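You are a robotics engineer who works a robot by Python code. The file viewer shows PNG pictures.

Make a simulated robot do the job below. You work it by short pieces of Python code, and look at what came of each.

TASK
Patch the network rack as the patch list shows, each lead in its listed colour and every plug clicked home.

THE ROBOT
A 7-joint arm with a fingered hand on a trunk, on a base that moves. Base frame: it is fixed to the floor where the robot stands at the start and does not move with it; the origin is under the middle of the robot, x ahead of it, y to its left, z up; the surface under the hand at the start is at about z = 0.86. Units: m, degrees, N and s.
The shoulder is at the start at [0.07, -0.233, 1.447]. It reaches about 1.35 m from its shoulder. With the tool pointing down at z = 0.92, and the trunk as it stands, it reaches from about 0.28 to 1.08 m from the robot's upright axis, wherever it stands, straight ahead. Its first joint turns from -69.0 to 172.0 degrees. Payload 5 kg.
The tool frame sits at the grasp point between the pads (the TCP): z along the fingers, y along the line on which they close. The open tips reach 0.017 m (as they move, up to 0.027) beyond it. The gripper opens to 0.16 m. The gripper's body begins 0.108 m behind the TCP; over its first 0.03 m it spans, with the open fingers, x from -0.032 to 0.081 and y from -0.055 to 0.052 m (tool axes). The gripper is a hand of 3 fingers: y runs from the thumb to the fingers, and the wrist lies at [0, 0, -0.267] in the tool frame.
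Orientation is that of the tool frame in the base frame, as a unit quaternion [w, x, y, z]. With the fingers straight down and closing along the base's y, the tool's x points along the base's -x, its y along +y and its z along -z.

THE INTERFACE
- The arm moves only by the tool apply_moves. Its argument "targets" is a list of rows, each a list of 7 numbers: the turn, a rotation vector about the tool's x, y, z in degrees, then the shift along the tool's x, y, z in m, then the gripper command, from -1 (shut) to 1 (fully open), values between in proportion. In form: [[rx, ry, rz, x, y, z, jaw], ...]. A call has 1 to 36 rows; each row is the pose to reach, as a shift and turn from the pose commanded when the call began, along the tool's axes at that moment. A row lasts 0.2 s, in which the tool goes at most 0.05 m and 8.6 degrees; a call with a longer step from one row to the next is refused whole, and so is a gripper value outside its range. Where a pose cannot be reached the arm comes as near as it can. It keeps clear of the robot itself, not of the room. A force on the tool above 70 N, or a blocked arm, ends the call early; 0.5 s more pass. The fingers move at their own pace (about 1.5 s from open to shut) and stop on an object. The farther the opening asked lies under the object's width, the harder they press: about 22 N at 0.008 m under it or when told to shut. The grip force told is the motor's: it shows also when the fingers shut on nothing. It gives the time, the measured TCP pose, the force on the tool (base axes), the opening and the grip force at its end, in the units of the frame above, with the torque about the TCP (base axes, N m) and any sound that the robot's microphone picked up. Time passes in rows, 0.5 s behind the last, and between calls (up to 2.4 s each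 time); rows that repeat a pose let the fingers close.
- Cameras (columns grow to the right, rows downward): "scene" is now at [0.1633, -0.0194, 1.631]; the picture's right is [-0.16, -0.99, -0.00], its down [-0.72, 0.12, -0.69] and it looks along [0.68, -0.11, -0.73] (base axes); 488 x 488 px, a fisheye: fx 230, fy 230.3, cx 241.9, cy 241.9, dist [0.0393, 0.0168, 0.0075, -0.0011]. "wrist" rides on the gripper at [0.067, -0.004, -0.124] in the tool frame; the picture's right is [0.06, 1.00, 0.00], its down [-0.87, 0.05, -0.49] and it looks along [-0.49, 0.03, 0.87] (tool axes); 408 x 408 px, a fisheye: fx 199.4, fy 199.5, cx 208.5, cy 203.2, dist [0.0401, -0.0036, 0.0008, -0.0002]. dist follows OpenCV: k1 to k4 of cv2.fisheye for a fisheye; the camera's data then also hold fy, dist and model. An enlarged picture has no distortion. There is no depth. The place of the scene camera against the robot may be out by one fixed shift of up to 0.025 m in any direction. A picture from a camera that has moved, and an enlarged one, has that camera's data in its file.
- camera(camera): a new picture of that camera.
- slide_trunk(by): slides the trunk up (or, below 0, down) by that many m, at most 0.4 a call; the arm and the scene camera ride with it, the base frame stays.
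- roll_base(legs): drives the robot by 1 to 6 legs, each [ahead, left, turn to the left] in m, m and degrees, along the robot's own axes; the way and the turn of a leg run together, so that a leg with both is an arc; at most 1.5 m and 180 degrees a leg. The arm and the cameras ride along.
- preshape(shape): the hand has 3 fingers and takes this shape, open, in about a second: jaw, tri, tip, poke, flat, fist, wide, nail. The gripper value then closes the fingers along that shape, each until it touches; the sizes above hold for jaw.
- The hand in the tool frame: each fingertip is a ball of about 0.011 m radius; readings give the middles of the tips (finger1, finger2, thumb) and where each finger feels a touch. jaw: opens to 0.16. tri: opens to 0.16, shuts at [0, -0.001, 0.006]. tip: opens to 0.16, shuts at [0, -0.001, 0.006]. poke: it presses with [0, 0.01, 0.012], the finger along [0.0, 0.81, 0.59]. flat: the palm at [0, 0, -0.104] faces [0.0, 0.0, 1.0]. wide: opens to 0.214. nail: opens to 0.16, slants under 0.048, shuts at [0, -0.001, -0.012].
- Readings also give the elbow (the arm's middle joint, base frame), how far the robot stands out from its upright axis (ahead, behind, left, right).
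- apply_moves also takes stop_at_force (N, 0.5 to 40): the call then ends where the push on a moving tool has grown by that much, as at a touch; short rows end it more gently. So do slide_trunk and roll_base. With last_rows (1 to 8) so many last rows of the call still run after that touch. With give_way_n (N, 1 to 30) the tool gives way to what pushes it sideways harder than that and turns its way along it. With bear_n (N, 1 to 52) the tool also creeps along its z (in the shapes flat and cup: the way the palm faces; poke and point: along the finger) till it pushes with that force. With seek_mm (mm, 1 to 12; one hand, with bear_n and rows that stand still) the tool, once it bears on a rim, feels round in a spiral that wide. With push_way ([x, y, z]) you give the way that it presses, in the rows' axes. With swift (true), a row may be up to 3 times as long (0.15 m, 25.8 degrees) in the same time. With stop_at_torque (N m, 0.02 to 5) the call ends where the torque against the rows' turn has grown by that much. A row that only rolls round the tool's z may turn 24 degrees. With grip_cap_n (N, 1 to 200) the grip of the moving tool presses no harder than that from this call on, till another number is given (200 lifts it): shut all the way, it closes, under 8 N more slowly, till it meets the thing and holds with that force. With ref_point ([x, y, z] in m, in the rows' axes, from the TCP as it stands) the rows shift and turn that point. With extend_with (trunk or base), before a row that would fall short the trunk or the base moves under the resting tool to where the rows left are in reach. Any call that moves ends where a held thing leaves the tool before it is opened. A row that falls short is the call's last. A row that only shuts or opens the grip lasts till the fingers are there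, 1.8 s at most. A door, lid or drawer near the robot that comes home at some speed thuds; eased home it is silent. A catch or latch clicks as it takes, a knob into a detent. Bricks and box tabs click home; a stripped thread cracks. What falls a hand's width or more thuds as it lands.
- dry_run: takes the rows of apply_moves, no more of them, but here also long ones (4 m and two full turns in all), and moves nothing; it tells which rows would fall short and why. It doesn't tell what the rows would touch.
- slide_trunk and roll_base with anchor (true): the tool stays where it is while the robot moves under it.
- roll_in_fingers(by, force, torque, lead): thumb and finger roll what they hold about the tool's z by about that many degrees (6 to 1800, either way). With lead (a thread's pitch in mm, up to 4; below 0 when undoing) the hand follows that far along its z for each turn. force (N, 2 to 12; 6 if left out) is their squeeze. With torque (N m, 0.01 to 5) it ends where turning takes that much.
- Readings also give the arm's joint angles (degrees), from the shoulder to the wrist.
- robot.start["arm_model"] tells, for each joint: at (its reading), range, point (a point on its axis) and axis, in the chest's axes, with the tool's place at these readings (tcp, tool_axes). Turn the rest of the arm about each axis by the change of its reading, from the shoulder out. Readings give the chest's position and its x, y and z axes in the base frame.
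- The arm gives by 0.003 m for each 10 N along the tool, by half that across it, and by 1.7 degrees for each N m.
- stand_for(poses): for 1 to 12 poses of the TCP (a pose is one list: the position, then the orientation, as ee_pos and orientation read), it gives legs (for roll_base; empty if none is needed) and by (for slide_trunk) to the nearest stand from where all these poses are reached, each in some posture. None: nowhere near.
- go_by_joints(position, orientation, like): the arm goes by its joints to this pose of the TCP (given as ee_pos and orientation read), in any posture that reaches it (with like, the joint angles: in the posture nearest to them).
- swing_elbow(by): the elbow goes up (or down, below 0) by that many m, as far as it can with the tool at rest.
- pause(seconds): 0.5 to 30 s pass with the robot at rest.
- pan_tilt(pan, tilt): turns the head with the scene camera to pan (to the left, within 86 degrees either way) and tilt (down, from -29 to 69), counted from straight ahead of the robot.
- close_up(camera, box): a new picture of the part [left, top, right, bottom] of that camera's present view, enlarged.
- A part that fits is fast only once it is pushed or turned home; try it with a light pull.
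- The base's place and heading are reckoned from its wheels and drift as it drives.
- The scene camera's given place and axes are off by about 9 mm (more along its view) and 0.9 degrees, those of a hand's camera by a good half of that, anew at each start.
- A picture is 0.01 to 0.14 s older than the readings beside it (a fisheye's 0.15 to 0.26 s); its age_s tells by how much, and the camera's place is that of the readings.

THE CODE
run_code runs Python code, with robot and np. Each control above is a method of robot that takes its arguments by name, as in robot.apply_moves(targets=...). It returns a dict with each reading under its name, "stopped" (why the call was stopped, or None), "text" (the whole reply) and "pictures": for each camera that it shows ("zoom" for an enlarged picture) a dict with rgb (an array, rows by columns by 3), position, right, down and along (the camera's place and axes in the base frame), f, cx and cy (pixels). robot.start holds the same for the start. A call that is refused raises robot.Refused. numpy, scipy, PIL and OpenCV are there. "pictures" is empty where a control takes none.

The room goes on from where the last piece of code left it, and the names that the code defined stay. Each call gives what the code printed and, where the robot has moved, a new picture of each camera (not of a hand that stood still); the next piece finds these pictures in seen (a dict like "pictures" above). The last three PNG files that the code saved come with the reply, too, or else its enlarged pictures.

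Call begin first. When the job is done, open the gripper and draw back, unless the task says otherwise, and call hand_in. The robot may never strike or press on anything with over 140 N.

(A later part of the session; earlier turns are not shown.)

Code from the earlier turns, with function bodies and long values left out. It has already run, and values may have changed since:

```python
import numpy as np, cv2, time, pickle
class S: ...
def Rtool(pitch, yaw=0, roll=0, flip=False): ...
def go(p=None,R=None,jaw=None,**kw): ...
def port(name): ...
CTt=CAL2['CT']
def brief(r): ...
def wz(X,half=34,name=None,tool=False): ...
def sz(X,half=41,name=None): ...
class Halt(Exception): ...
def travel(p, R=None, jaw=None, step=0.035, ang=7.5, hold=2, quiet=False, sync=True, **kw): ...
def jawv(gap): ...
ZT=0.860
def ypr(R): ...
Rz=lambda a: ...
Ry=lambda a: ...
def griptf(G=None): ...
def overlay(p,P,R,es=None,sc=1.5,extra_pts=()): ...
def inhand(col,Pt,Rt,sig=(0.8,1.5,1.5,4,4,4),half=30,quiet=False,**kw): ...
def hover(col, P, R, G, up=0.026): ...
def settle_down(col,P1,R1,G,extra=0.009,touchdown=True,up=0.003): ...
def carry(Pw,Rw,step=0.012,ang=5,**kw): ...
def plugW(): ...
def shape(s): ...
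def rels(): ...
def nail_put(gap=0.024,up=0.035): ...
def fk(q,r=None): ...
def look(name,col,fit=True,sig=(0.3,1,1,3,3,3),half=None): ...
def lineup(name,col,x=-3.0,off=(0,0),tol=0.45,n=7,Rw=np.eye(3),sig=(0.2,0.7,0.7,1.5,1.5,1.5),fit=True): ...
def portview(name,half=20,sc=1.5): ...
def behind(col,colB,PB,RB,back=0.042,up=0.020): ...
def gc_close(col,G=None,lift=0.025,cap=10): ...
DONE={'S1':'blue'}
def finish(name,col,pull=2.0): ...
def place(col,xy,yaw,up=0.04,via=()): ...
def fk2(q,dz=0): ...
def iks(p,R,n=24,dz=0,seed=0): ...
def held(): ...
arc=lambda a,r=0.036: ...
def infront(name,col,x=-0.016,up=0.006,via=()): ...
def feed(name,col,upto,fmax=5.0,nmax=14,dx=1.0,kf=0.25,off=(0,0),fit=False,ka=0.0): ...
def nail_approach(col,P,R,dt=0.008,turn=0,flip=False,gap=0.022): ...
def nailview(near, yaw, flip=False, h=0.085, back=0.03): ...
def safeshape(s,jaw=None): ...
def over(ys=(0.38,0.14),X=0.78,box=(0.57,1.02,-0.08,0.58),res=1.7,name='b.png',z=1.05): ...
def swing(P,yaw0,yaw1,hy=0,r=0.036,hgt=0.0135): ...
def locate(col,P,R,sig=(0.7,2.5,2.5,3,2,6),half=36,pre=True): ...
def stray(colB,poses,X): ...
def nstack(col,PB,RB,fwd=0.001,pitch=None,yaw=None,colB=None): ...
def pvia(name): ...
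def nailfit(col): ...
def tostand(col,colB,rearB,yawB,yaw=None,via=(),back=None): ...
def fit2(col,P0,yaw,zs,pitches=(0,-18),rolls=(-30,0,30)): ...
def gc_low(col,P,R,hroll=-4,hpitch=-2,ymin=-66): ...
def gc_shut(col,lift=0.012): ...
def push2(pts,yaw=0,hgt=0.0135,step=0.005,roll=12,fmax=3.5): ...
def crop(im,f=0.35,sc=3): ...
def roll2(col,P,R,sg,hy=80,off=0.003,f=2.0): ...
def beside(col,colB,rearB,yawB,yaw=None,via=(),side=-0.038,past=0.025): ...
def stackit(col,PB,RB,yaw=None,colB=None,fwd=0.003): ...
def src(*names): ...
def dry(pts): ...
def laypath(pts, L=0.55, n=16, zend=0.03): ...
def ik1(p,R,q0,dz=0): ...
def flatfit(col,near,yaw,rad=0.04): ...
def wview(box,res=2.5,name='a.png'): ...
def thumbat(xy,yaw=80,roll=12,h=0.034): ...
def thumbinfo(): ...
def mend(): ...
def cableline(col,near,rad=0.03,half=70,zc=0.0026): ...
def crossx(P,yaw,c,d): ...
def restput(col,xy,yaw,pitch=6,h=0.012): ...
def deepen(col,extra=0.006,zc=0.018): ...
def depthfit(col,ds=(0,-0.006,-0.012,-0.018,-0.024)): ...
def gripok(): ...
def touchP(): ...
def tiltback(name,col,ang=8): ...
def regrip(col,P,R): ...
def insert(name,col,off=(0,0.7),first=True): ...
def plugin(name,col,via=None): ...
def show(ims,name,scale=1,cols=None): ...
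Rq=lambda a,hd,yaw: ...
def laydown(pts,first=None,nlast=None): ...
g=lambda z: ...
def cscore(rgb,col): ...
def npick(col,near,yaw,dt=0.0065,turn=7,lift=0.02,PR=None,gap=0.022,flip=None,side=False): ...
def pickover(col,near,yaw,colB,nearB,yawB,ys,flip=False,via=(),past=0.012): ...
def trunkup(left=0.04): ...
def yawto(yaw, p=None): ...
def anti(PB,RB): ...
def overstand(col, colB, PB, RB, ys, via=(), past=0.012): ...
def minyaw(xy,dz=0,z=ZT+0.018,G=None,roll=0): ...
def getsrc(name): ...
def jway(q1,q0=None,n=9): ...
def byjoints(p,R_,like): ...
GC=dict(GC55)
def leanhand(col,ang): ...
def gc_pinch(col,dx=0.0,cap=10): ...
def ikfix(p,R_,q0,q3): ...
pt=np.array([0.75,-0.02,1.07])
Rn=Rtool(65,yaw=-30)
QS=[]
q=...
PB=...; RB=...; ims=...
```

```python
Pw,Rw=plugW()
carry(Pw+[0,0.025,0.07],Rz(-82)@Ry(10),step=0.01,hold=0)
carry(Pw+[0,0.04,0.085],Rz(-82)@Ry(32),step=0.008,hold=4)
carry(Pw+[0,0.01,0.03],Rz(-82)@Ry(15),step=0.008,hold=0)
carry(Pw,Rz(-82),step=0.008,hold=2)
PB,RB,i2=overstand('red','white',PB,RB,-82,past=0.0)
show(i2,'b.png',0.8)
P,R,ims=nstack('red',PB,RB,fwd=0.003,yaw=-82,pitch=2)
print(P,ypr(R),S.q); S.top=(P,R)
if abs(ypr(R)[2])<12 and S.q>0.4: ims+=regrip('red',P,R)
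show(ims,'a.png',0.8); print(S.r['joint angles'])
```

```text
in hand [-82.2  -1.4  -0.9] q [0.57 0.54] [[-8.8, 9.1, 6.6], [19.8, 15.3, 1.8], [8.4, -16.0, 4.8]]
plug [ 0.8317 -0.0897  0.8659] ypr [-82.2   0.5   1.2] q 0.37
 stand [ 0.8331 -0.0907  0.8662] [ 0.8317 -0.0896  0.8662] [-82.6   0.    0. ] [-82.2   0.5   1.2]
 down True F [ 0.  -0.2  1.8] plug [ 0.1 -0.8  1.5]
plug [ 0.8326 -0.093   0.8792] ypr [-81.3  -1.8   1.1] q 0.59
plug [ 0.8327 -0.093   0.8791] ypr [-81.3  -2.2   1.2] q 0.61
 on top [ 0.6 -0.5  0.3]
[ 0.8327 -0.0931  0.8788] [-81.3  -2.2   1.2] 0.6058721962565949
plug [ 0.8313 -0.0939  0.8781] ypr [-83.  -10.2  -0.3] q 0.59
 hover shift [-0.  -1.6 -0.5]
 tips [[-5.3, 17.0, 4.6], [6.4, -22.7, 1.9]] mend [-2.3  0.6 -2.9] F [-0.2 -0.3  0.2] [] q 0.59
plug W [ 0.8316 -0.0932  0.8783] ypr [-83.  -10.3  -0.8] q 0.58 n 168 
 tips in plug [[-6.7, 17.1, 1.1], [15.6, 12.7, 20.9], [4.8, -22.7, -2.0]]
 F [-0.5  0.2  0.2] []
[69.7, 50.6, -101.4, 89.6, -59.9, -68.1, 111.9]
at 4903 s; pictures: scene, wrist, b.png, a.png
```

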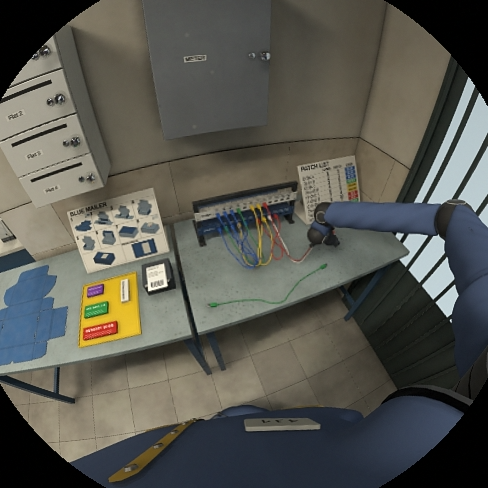

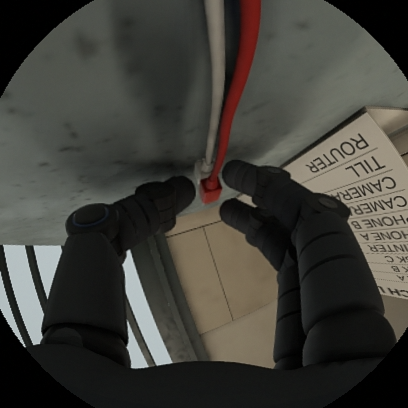

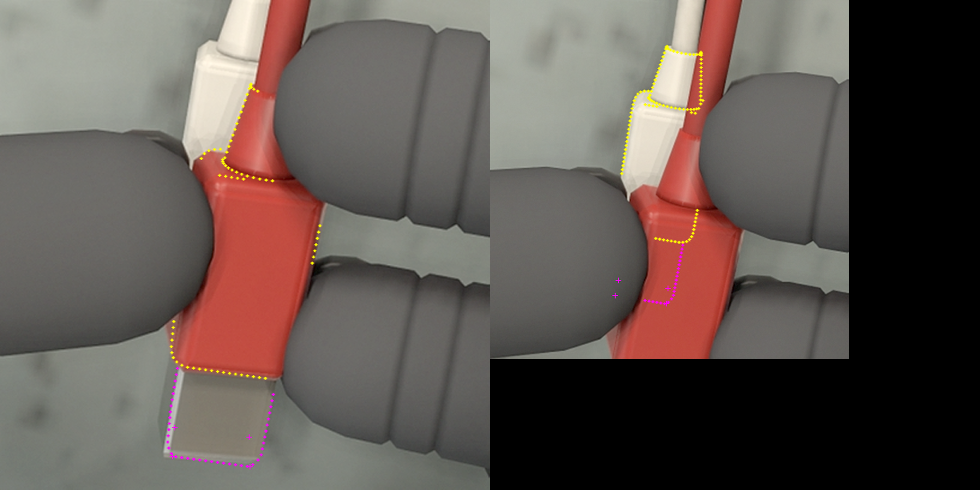

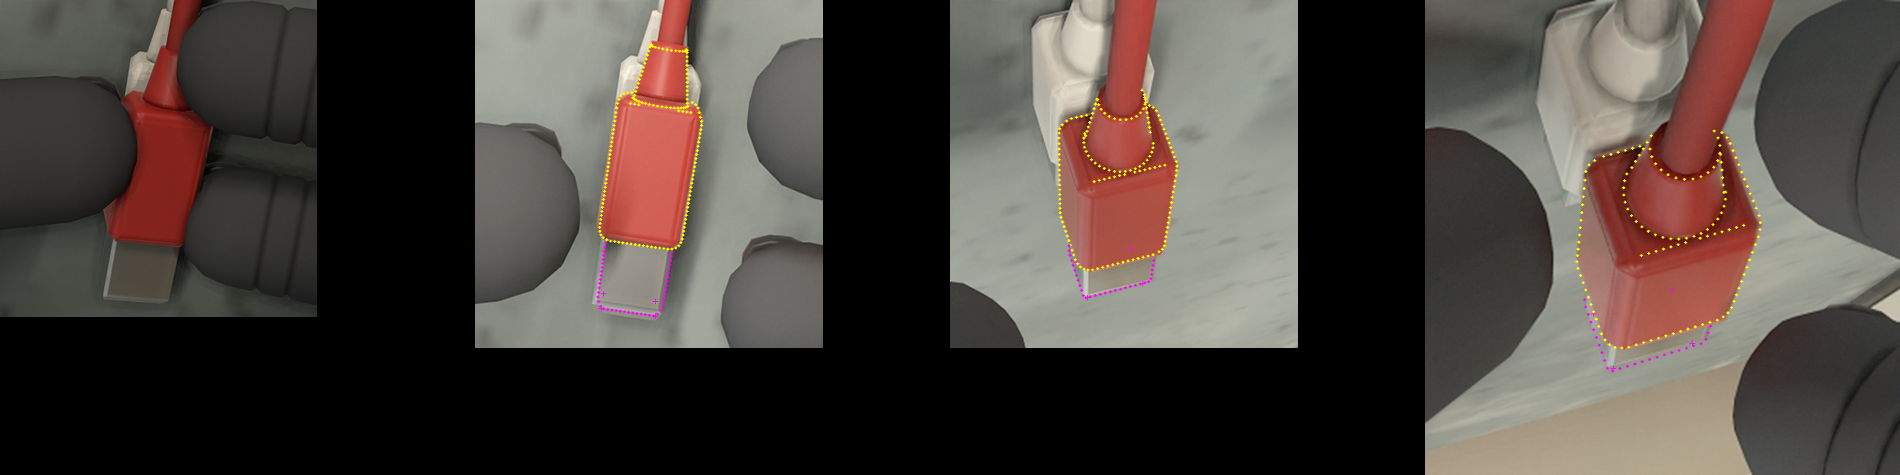

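```python
P,R=plugW(); S.P2=(P.copy(),R.copy())
gp,gR,gap=griptf(GC)
go(S.cp+[0,0,0.045],step=0.008,jaw=jawv(0.04),hold=1,quiet=True)
c=P+R@[0.015,0,0]
travel(c+[-0.03,0.01,0.06],Rz(-40)@gR,quiet=True,hold=0)
travel(c+[-0.045,0.0,0.035],Rtool(62,yaw=5),jaw=jawv(0.07),quiet=True)
print(np.round(S.p+S.R@CTt,3),S.r['joint angles'])
z=wz(c,36); show([np.rot90(z['rgb'],2).copy(),np.rot90(overlay(z,P,R,sc=1.5),2).copy()],'a.png',1.6)
```

```text
[ 0.653 -0.123  0.915] [75.0, 74.2, -123.4, 93.8, 20.3, -5.6, -5.3]
at 4911 s; pictures: scene, wrist, a.png
```

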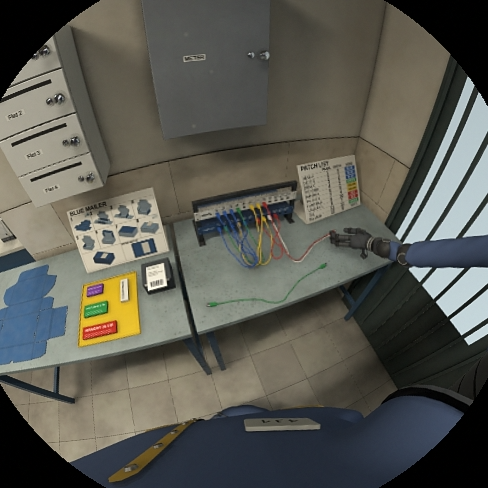

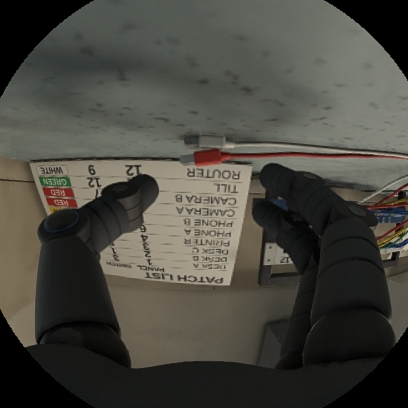

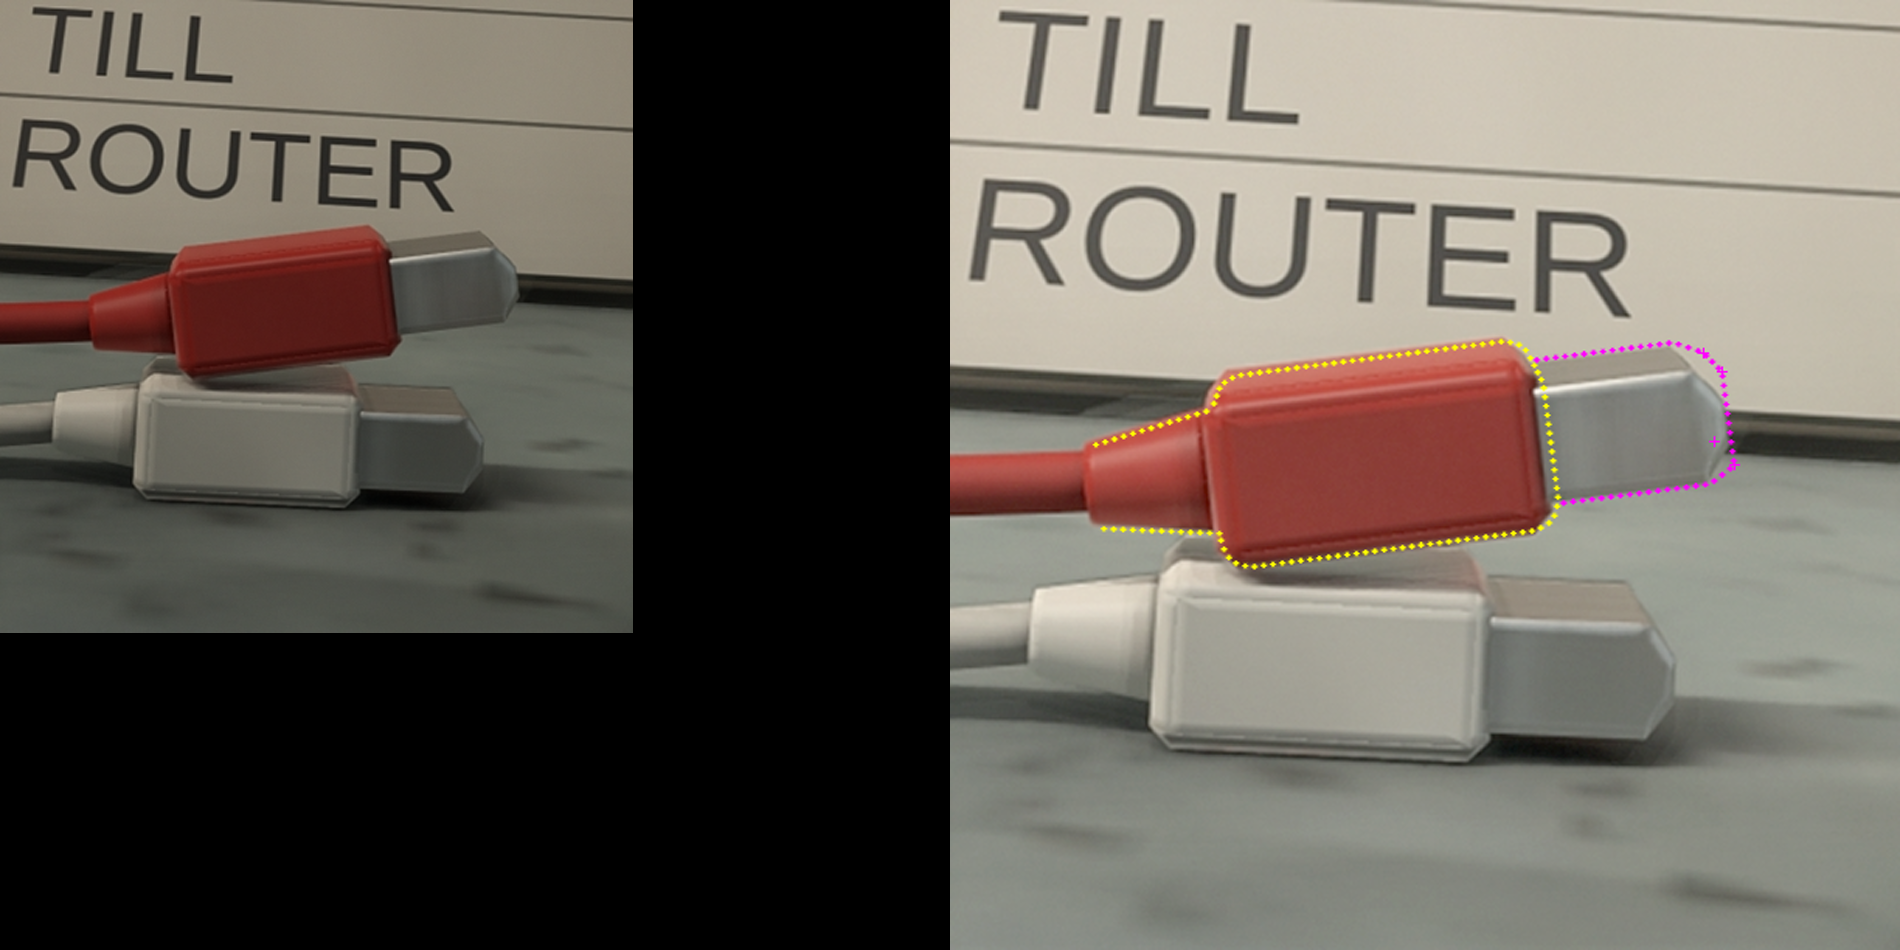

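```python
travel(c+[-0.03,0.01,0.07],Rz(-40)@gR,jaw=jawv(0.04),quiet=True,hold=0)
travel(P+Rz(-65)@gp+[0,0,0.06],Rz(-65)@gR,quiet=True,hold=0)
P1,R1,im=hover('red',P,R,GC)
im1=settle_down('red',P1,R1,GC,touchdown=False)
im=leanhand('red',-7)
im2=gc_pinch('red',dx=0.0015)
r=go(hold=3,quiet=True); print(brief(r),rels())
show([im,im2],'a.png',1.2)
```

```text
plug [ 0.8332 -0.0941  0.8775] ypr [-82.9 -10.1  -0.1] q 0.61
 hover shift [-0.   1.3 -0.4]
 tips [[-8.3, 16.6, 5.9], [4.1, -24.1, 1.6]] mend [ 0.4  1.5 -3.3] F [-0.2  0.1 -0.4] [] q 0.60
plug W [ 0.8326 -0.0931  0.877 ] ypr [-82.8 -10.7   0.1] q 0.58 n 168 
 tips in plug [[-9.1, 18.5, 2.2], [14.3, 12.2, 20.2], [3.1, -22.2, -2.0]]
 F [-0.1 -0.1 -0.1] []
plug W [ 0.8329 -0.0933  0.879 ] ypr [-82.5  -9.9   0.3] q 0.56 n 156 
 tips in plug [[-8.3, 18.9, 1.1], [12.5, 12.6, 22.1], [4.0, -22.0, -1.0]]
 F [-0.4 -0.3 -0.1] cam z 0.878
 before [[-6.9, 18.2, 2.2], [14.1, 12.1, 23.1], [5.8, -22.5, -0.2]]
 shut p=[ 0.8275 -0.0925  0.8879] F=[-0.   0.1  0. ] M=[-0.04  0.05 -0.03] gap=0.0026 g=9.3 elbY=-0.08 stop=None [[-5.6, -6.0, 1.2], [6.1, -2.9, 10.8], [3.3, 8.2, 3.6]]
plug W [ 0.8352 -0.0928  0.8792] ypr [-83.2  -6.8  -7. ] q 0.66 n 85 
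 tips in plug [[-5.8, 13.0, 0.2], [12.7, -7.2, 18.9], [4.7, -17.0, 0.9]]
 touch [[-0.7, 6.5, 0.8], [17.4, -4.2, 7.4], [4.5, -7.5, 0.3]]
p=[ 0.8275 -0.0925  0.8879] F=[0.1 0.2 0. ] M=[-0.02 -0.02 -0.02] gap=0.0021 g=10.3 elbY=-0.08 stop=None [[-5.8, -4.6, 2.2], [6.3, -4.0, 9.5], [2.8, 8.3, 3.4]]
at 4926 s; pictures: scene, wrist, a.png
```

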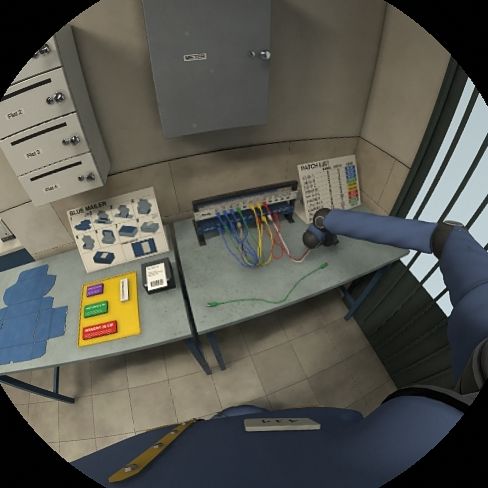

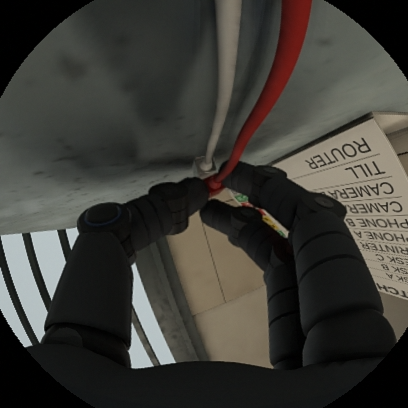

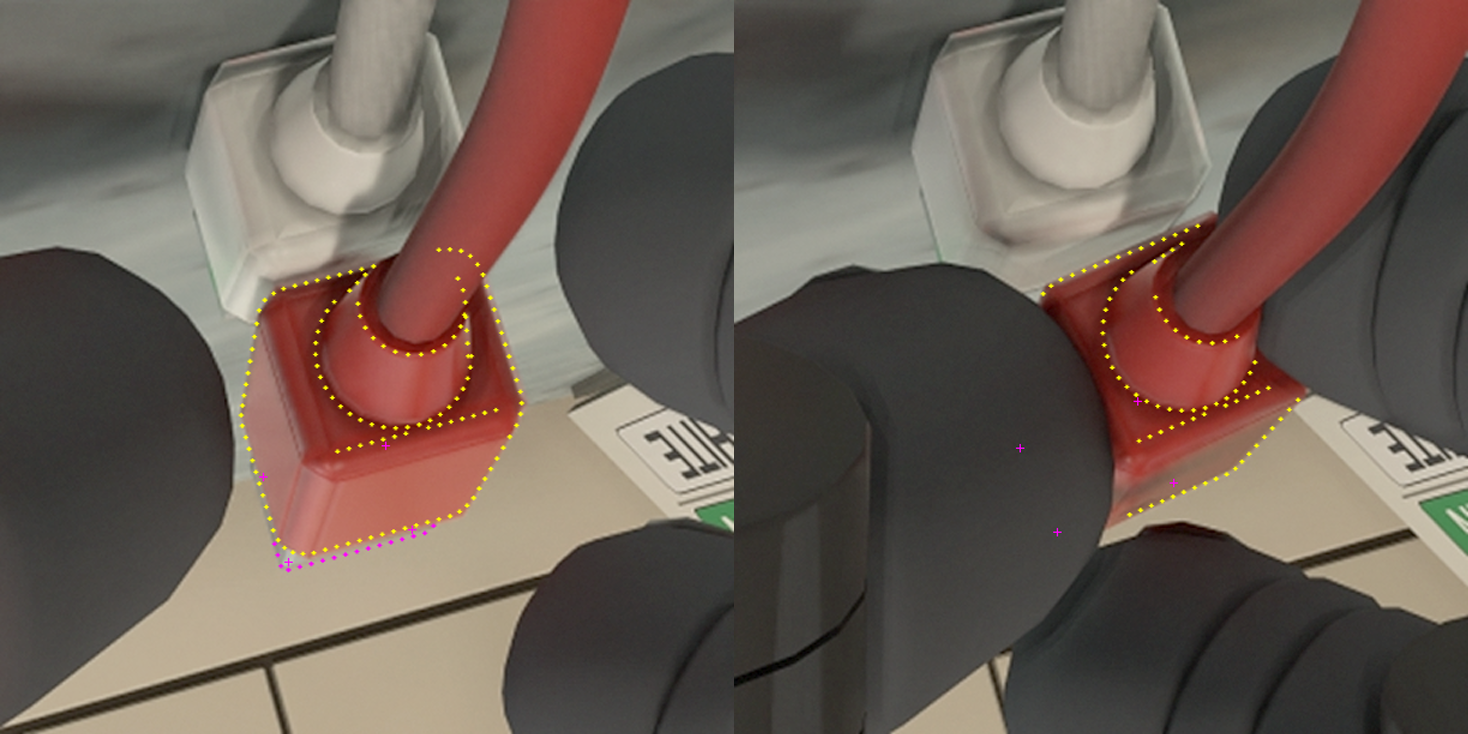

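```python
c3=getsrc('insert').replace("        go(jaw=jawv(0.001),hold=1,grip_cap_n=15,quiet=True)\n","").replace("    else: return 'stuck',ims\n","    else: return 'stuck',ims\n    go(jaw=jawv(0.001),hold=1,grip_cap_n=14,quiet=True)\n")
open('h86.py','w').write(c3); exec(c3); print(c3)
r=go(S.cp+[0,0,0.022],step=0.007,hold=2,quiet=True); print(' lifted',brief(r),rels())
S.Pt,S.Rt,im2,z=inhand('red',S.Pt,S.Rt,sig=(0.5,2,2,5,5,5))
assert gripok()
infront('P9','red',via=[(0.835,-0.07,0.98,-65),(0.84,0.0,1.10,-42),(0.86,0.08,1.14,-15),(0.88,0.13,1.10,0),(0.89,0.135,1.03,0)])
print(gripok(),np.round((S.tips-S.Pt)@S.Rt*1000,1).tolist(),touchP())
show([im2,S.im],'a.png',1.2)
```

```text
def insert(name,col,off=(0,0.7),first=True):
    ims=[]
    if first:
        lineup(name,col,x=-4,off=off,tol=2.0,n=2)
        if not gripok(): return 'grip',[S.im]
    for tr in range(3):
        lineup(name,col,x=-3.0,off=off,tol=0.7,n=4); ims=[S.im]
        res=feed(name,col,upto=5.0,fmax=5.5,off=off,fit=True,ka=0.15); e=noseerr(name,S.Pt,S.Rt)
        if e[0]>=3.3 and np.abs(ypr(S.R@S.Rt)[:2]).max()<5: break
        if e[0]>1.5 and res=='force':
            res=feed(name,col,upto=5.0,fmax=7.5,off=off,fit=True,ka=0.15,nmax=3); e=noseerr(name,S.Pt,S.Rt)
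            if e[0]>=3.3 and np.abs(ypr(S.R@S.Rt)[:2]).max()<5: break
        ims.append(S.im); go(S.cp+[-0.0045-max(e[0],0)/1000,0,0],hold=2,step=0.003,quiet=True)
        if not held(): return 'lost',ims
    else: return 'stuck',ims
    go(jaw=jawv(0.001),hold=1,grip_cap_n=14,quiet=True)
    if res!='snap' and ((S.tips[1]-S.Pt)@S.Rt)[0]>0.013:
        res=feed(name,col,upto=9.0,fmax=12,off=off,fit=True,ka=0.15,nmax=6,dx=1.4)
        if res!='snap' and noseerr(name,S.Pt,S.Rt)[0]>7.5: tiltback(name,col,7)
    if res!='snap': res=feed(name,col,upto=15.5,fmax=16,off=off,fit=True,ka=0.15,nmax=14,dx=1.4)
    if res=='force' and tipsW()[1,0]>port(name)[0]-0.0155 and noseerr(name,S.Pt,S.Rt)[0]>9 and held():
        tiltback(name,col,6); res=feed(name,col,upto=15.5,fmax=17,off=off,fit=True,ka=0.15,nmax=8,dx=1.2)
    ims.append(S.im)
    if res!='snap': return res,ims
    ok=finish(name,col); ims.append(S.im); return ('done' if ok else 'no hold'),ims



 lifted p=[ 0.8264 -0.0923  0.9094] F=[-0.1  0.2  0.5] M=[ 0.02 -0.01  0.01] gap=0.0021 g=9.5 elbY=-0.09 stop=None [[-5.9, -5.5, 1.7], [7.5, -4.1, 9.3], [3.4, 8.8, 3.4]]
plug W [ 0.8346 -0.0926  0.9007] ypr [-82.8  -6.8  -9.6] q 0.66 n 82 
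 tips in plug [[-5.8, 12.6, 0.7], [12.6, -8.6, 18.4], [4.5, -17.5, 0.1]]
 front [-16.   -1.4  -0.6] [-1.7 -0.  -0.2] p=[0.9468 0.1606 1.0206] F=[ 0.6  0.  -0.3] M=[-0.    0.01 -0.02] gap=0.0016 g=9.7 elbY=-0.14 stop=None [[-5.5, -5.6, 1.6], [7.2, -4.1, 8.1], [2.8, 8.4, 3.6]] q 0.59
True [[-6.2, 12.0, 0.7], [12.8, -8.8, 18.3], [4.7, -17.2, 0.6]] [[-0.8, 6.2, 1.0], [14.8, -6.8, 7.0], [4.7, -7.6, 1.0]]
at 4944 s; pictures: scene, wrist, a.png
```

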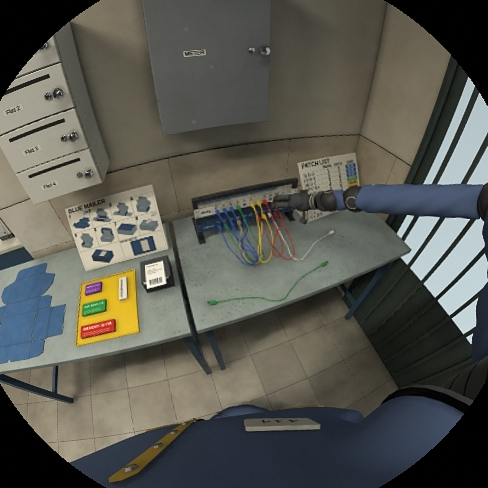

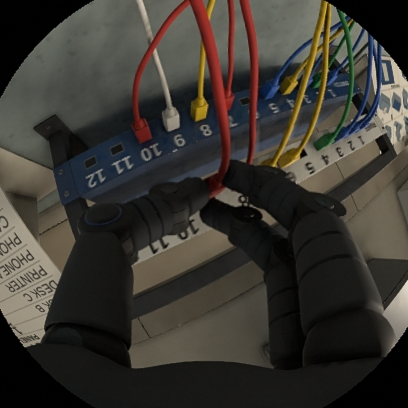

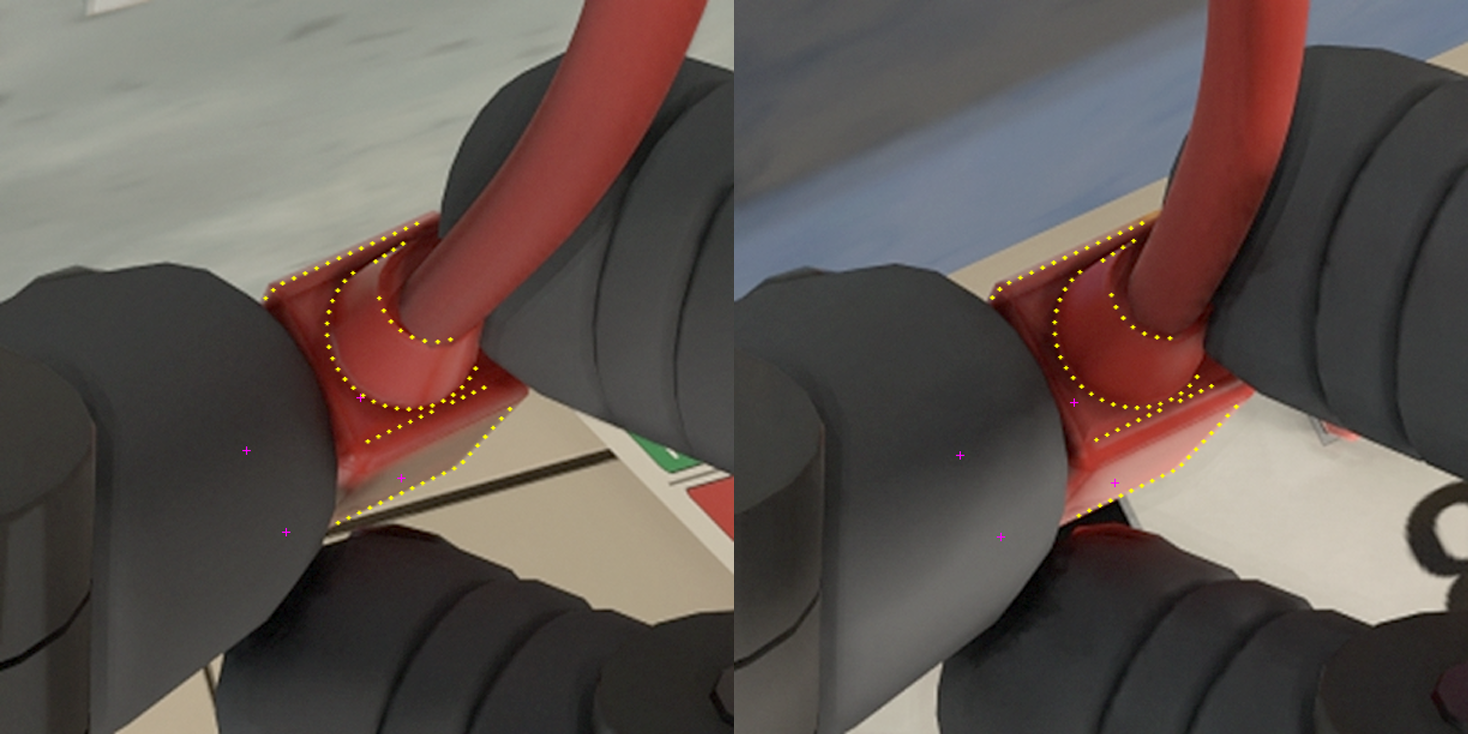

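```python
res,ims=insert('P9','red'); print(res)
if res=='done': travel([0.87,port('P9')[1]-0.04,port('P9')[2]+0.09],Rtool(10),jaw=jawv(0.06),quiet=True)
show(ims,'a.png',0.8,4); print(DONE)
```

```text
line [-16.   -1.4  -0.7] [-1.8  0.4  0. ] F [ 0.6  0.  -0.3] reg 14 q 0.60
  line [-7.7  0.4  1.4] [-0.5 -0.2 -0.6] F [ 0.2 -0.3 -0.4] reg 15 q 0.58
  line [-4.3  1.2  0.9]
  line [-4.3  1.3  1. ] [ 0.3 -0.7 -1.3] F [-0.   0.3 -0.1] reg 16 q 0.60
  line [-3.9 -0.5  1.3] [-0.1 -0.7 -0.8] F [-0.2 -0.2 -0.2] reg 16 q 0.60
  feed mm/N -2.5/-0.1 -0.0/-0.5 0.2/0.2 1.8/0.7 2.4/0.6 2.6/0.9 3.5/1.6 4.2/2.5 5.2/4.0 -> deep nose [5.2 0.8 0.5] [ 1.5 -0.3 -0.1] F [-4.   0.7  0. ] []
  feed mm/N 5.7/4.7 7.5/3.3 8.6/5.9 9.4/7.8 10.0/9.6 11.3/11.9 12.7/9.9 12.7/12.7 12.9/15.5 13.1/19.1 -> force nose [13.1  1.2  0.3] [-1.2  0.9  1.1] F [-19.1   1.    1.5] []
 eased [-12.1   0.8   1.2] [[-3.0, 5.6, 0.5], [20.0, -9.7, 12.7], [4.4, -8.3, 3.0]]
 tilted [12.9  0.7 -1.5] [-1.3  2.4 -1.4] [-8.3  0.1  0.1] [[-3.1, 6.1, 0.2], [13.7, -10.5, 9.2], [4.3, -8.8, 1.7]] [[-6.7, 11.3, 0.2], [10.0, -10.9, 20.1], [3.0, -17.1, 0.7]] ['heard: snap']
 tilted [13.5  0.9 -0.2] [-0.8  0.4 -2.9] [-7.4  0.2 -0.9] [[-2.3, 5.5, 0.3], None, [2.7, -9.9, 3.1]] [[-7.0, 11.3, 0.3], [8.8, -12.6, 18.5], [2.3, -17.2, 0.3]] []
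  feed mm/N 14.2/10.1 14.4/11.6 14.5/14.4 14.7/17.3 -> force nose [14.7  1.1 -0.5] [-1.5 -0.3 -3.4] F [-17.3   0.5   0.2] []
force
{'S1': 'blue', 'S2': 'green', 'S3': 'blue', 'S4': 'yellow', 'S5': 'blue', 'P1': 'blue', 'P2': 'blue', 'P3': 'blue', 'P4': 'green', 'S7': 'red', 'S8': 'yellow', 'P6': 'yellow', 'P7': 'yellow', 'S9': 'white', 'S10': 'red', 'P8': 'red'}
at 4977 s; pictures: scene, wrist, a.png
```

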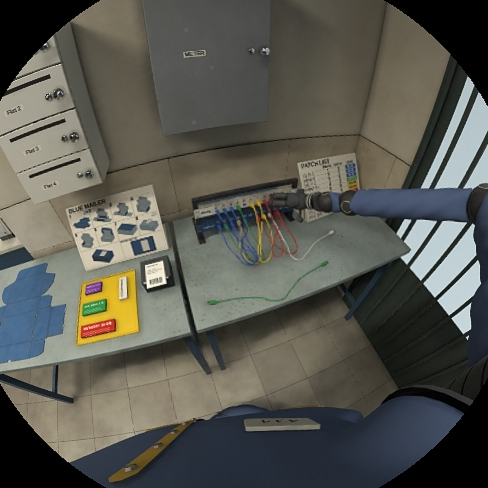

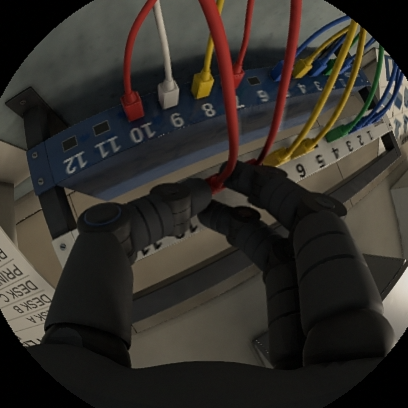

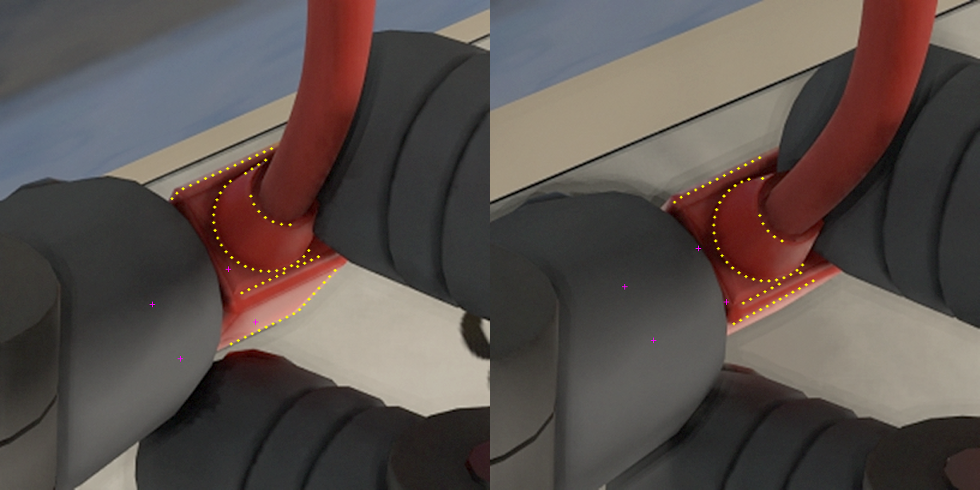

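```python
ok=finish('P9','red'); print(ok,DONE)
if ok: travel([0.87,port('P9')[1]-0.04,port('P9')[2]+0.09],Rtool(10),jaw=jawv(0.06),quiet=True)
show([S.im],'a.png')
c1=getsrc('tiltback').replace("    for k in range(2):","    snap=False\n    for k in range(2):").rstrip()+"\n        snap=snap or any('snap' in l for l in others(r))\n    return snap\n"
c3=getsrc('insert').replace("tiltback(name,col,6); res=feed(","res='snap' if tiltback(name,col,6) else feed(").replace("[0]>7.5: tiltback(name,col,7)","[0]>7.5 and tiltback(name,col,7): res='snap'")
open('h87.py','w').write(c1+'\n'+c3); exec(c1+'\n'+c3)
r=over(ys=(0.4,0.2,-0.02),X=0.76,box=(0.57,1.02,-0.26,0.60),res=1.45,z=1.12)
```

```text
pull 3.5 N nose [13.7  1.   0.2] after 9 steps []
plug [0.9752 0.1702 1.0147] ypr [ 1.   0.4 -1.8] q 0.56
 seated rear [-24.8  -0.6   0.8] [ 0.1  0.2 -0.2]
True {'S1': 'blue', 'S2': 'green', 'S3': 'blue', 'S4': 'yellow', 'S5': 'blue', 'P1': 'blue', 'P2': 'blue', 'P3': 'blue', 'P4': 'green', 'S7': 'red', 'S8': 'yellow', 'P6': 'yellow', 'P7': 'yellow', 'S9': 'white', 'S10': 'red', 'P8': 'red', 'P9': 'red'}
at 4998 s; pictures: scene, wrist, a.png, b.png
```

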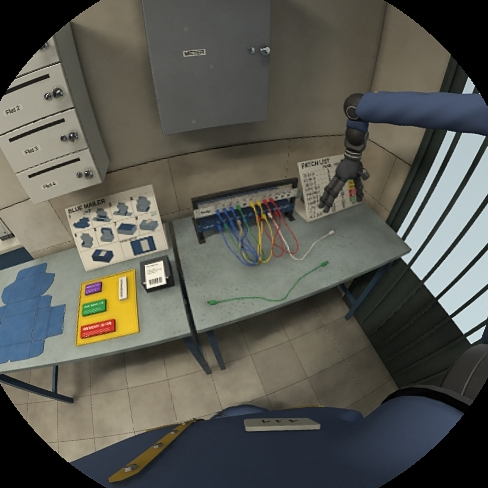

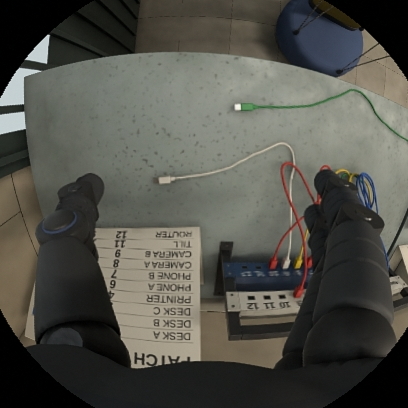

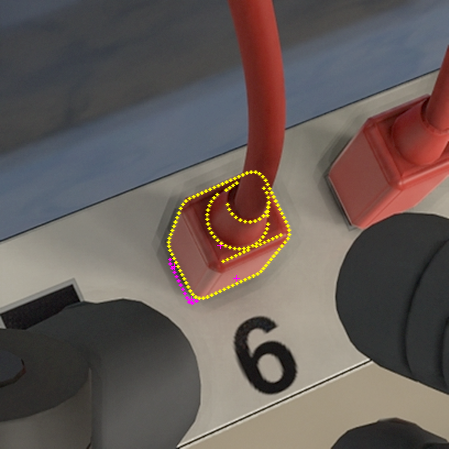

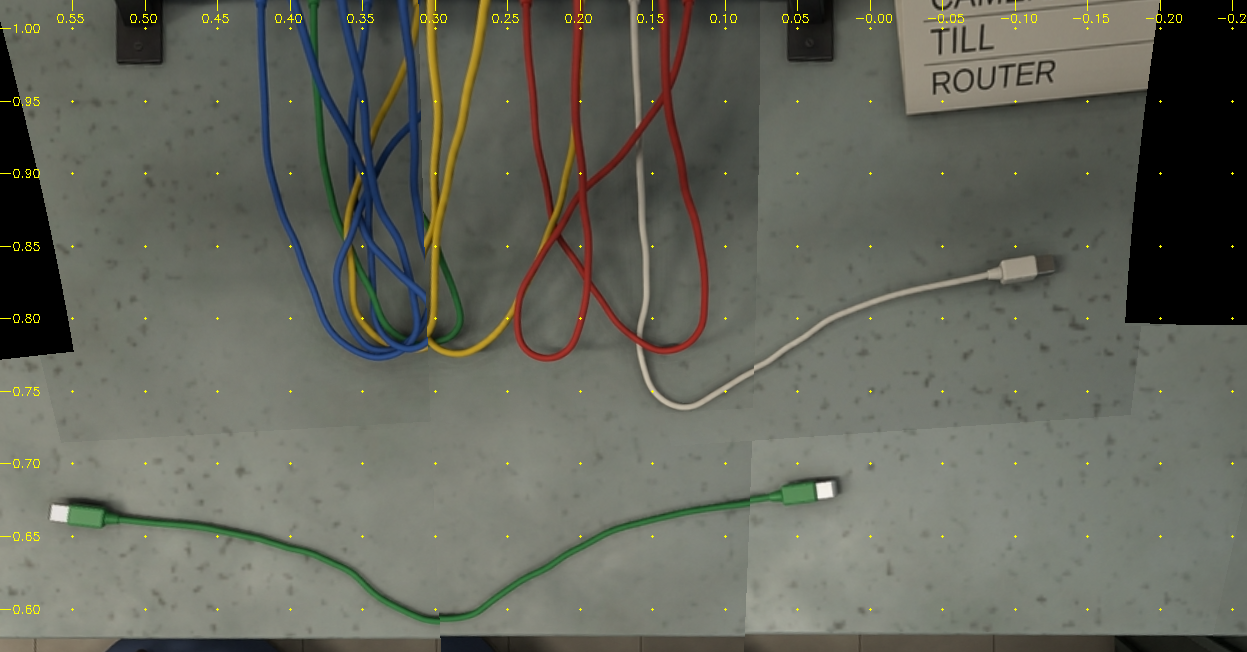

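```python
ims=npick('green',(0.68,0.048),-85,flip=False)
PGa,RGa,im=place('green',(0.69,-0.16),-88,up=0.022)
r=over(ys=(0.3,0.05),X=0.74,box=(0.57,1.0,-0.26,0.50),res=1.5,z=1.12)
```

```text
plug [0.6781 0.0603 0.8656] ypr [-82.    0.8  -0.6] q [0.64 0.55]
plug [0.6779 0.0588 0.8664] ypr [-81.9   2.1  -0.2] q 0.53
 down True F [0.2 0.3 2.4] [10.9 10.2 11.5]
 lifted p=[0.68   0.0527 0.8779] F=[ 0.5 -0.3 -0.1] M=[ 0.01 -0.04 -0.01] gap=0.0073 g=10.3 elbY=-0.13 stop=None [[-0.4, -7.4, 2.0], [1.9, -8.4, 0.2], [-2.1, 9.5, 1.6]]
plug W [0.6787 0.0605 0.8863] ypr [-81.2   2.8  -1.8] q 0.51 n 116 
 tips in plug [[-8.1, 11.6, 3.7], [21.5, 15.2, 5.7], [9.6, -16.6, 5.1]]
plug [ 0.6924 -0.1598  0.8668] ypr [-87.8   1.6  -0.4] q 0.55
at 5048 s; pictures: scene, wrist, b.png
```

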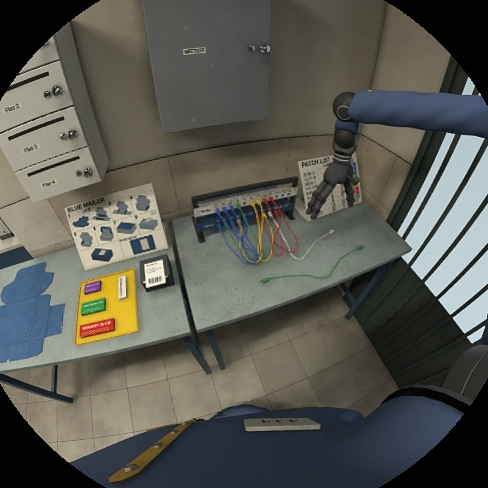

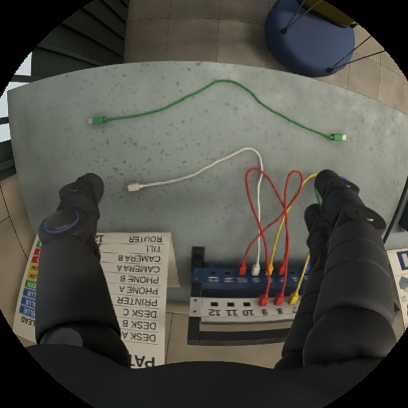

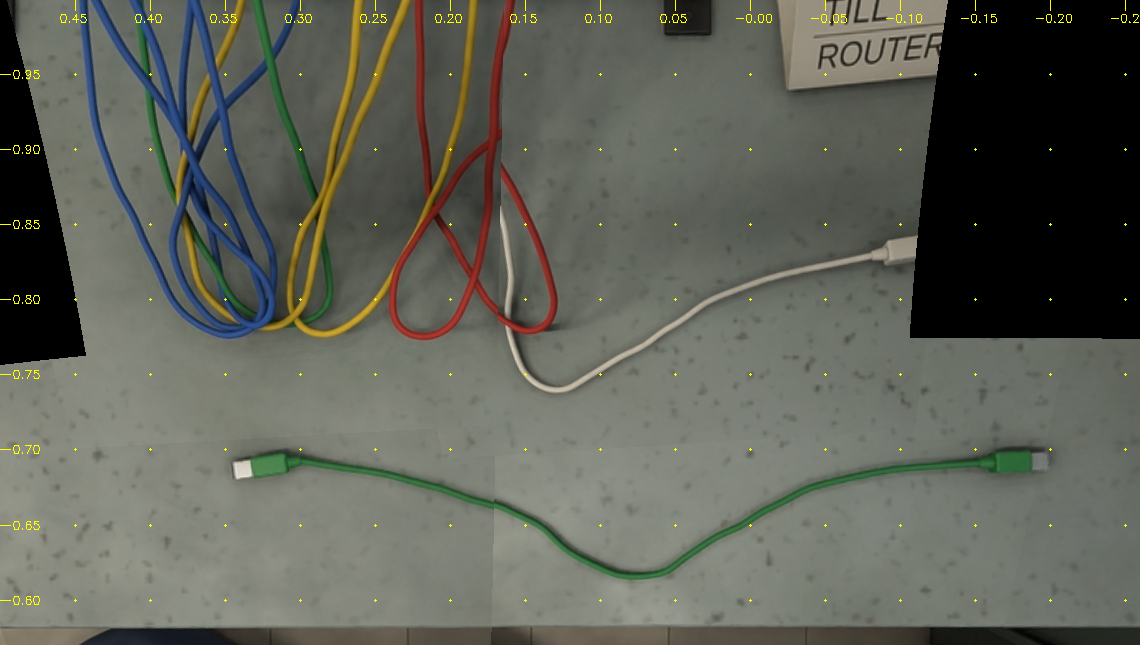

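```python
nailview((0.833,-0.102),-70); PW,RW,imW=flatfit('white',(0.833,-0.102),-82,rad=0.03)
assert abs(ypr(RW)[2])<30
ims=npick('green',(0.69,0.321),100,flip=False)
for v in [(0.715,0.28,0.97,80),(0.775,0.19,1.04,35),(0.81,0.07,1.04,-10),(0.82,-0.03,0.98,-45)]: carry(np.array(v[:3]),Rz(v[3]),step=0.012,hold=0)
PA,RA,i2=overstand('green','white',PW,RW,-58,past=0.008)
show([imW]+i2+[sz([0.74,0.0,ZT],50)],'a.png',0.9)
```

```text
plug [ 0.8329 -0.0889  0.8652] ypr [-80.6  -2.    0.5] q [0.76 0.7 ]
plug [0.6922 0.3082 0.8656] ypr [98.9  1.   1.8] q [0.61 0.57]
plug [0.6937 0.3086 0.8673] ypr [99.2  3.   2.9] q 0.62
 down True F [-0.8 -0.7  5.9] [10.  10.8 11.7]
 lifted p=[0.6929 0.3132 0.877 ] F=[0.2 0.4 0.2] M=[-0.01  0.02 -0.01] gap=0.0084 g=10.0 elbY=-0.01 stop=None [[-0.6, -7.3, 2.8], [1.2, -8.4, 0.1], [-2.1, 8.7, 2.9]]
plug W [0.6936 0.3072 0.8863] ypr [98.2  2.8 -1.7] q 0.58 n 122 
 tips in plug [[-10.4, 10.4, 2.7], [19.0, 16.0, 4.3], [7.7, -16.6, 4.8]]
 in hand [-56.9  -2.3  -0.8] q [0.58 0.57] [[-9.6, 10.5, 3.4], [20.0, 15.5, 4.0], [8.0, -16.9, 4.5]]
plug [ 0.8317 -0.0892  0.8666] ypr [-80.7   0.1  -2.2] q 0.43
 stand [ 0.8328 -0.0888  0.8665] [ 0.8318 -0.0893  0.8662] [-80.6  -2.    0.5] [-80.7   0.1  -2.2]
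at 5095 s; pictures: scene, wrist, a.png
```

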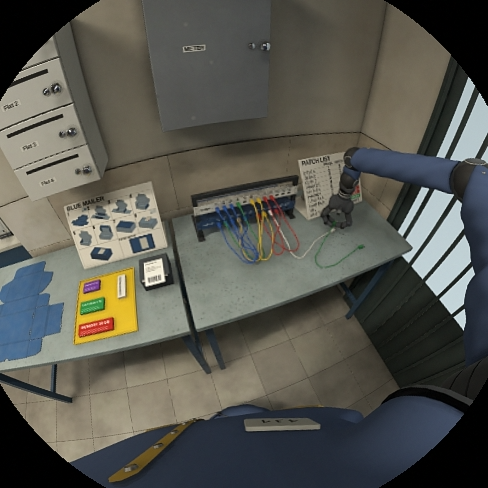

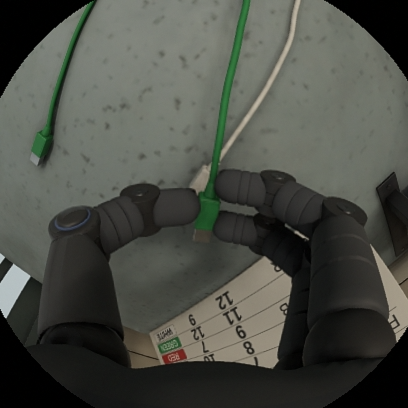

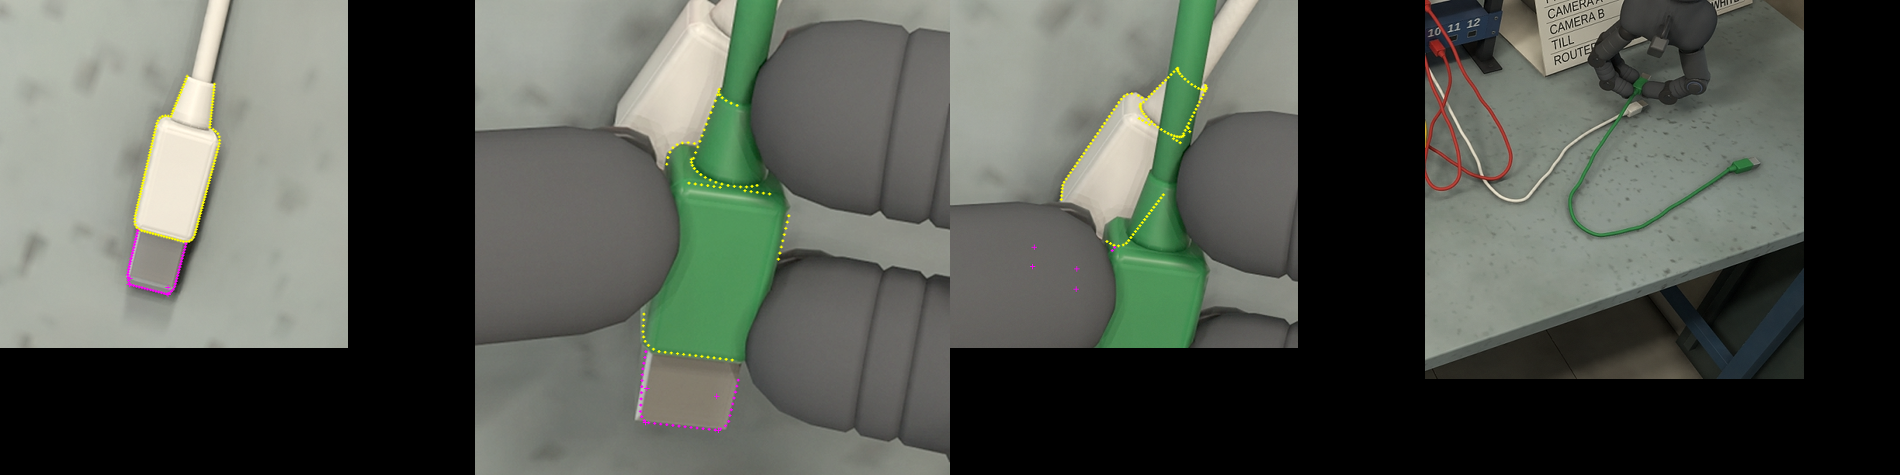

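```python
P,R,ims=nstack('green',PA,RA,fwd=0.002,yaw=-62,pitch=0)
print(P,ypr(R),S.q)
if abs(ypr(R)[2])<12 and S.q>0.4: ims+=regrip('green',P,R)
show(ims,'a.png',0.8); print(S.r['joint angles'])
```

```text
down True F [ 0.7 -0.1  2.2] plug [-0.2  1.4  2.3]
plug [ 0.8283 -0.0919  0.8778] ypr [-60.5  -4.8   1.4] q 0.54
plug [ 0.8283 -0.0916  0.8771] ypr [-61.1 -12.    2. ] q 0.56
 on top [-1.1  0.6 -0.9]
[ 0.828  -0.0913  0.878 ] [-61.1 -12.    2. ] 0.5587030386036408
plug [ 0.8287 -0.0918  0.8777] ypr [-60.7 -12.5   1.2] q 0.54
 hover shift [-0.   0.2  0. ]
 tips [[-7.4, 17.9, 5.9], [4.9, -21.8, 1.2]] mend [-0.5 -0.3 -3.2] F [-0.2  0.2  0.2] [] q 0.58
plug W [ 0.8283 -0.0921  0.8796] ypr [-61.4 -13.1   0.1] q 0.58 n 169 
 tips in plug [[-9.4, 17.0, 3.1], [14.8, 10.3, 20.5], [3.1, -22.6, -1.4]]
 F [ 0.4 -0.1  0.1] []
[84.7, 61.9, -123.3, 102.2, -17.0, -58.0, 69.9]
at 5115 s; pictures: scene, wrist, a.png
```

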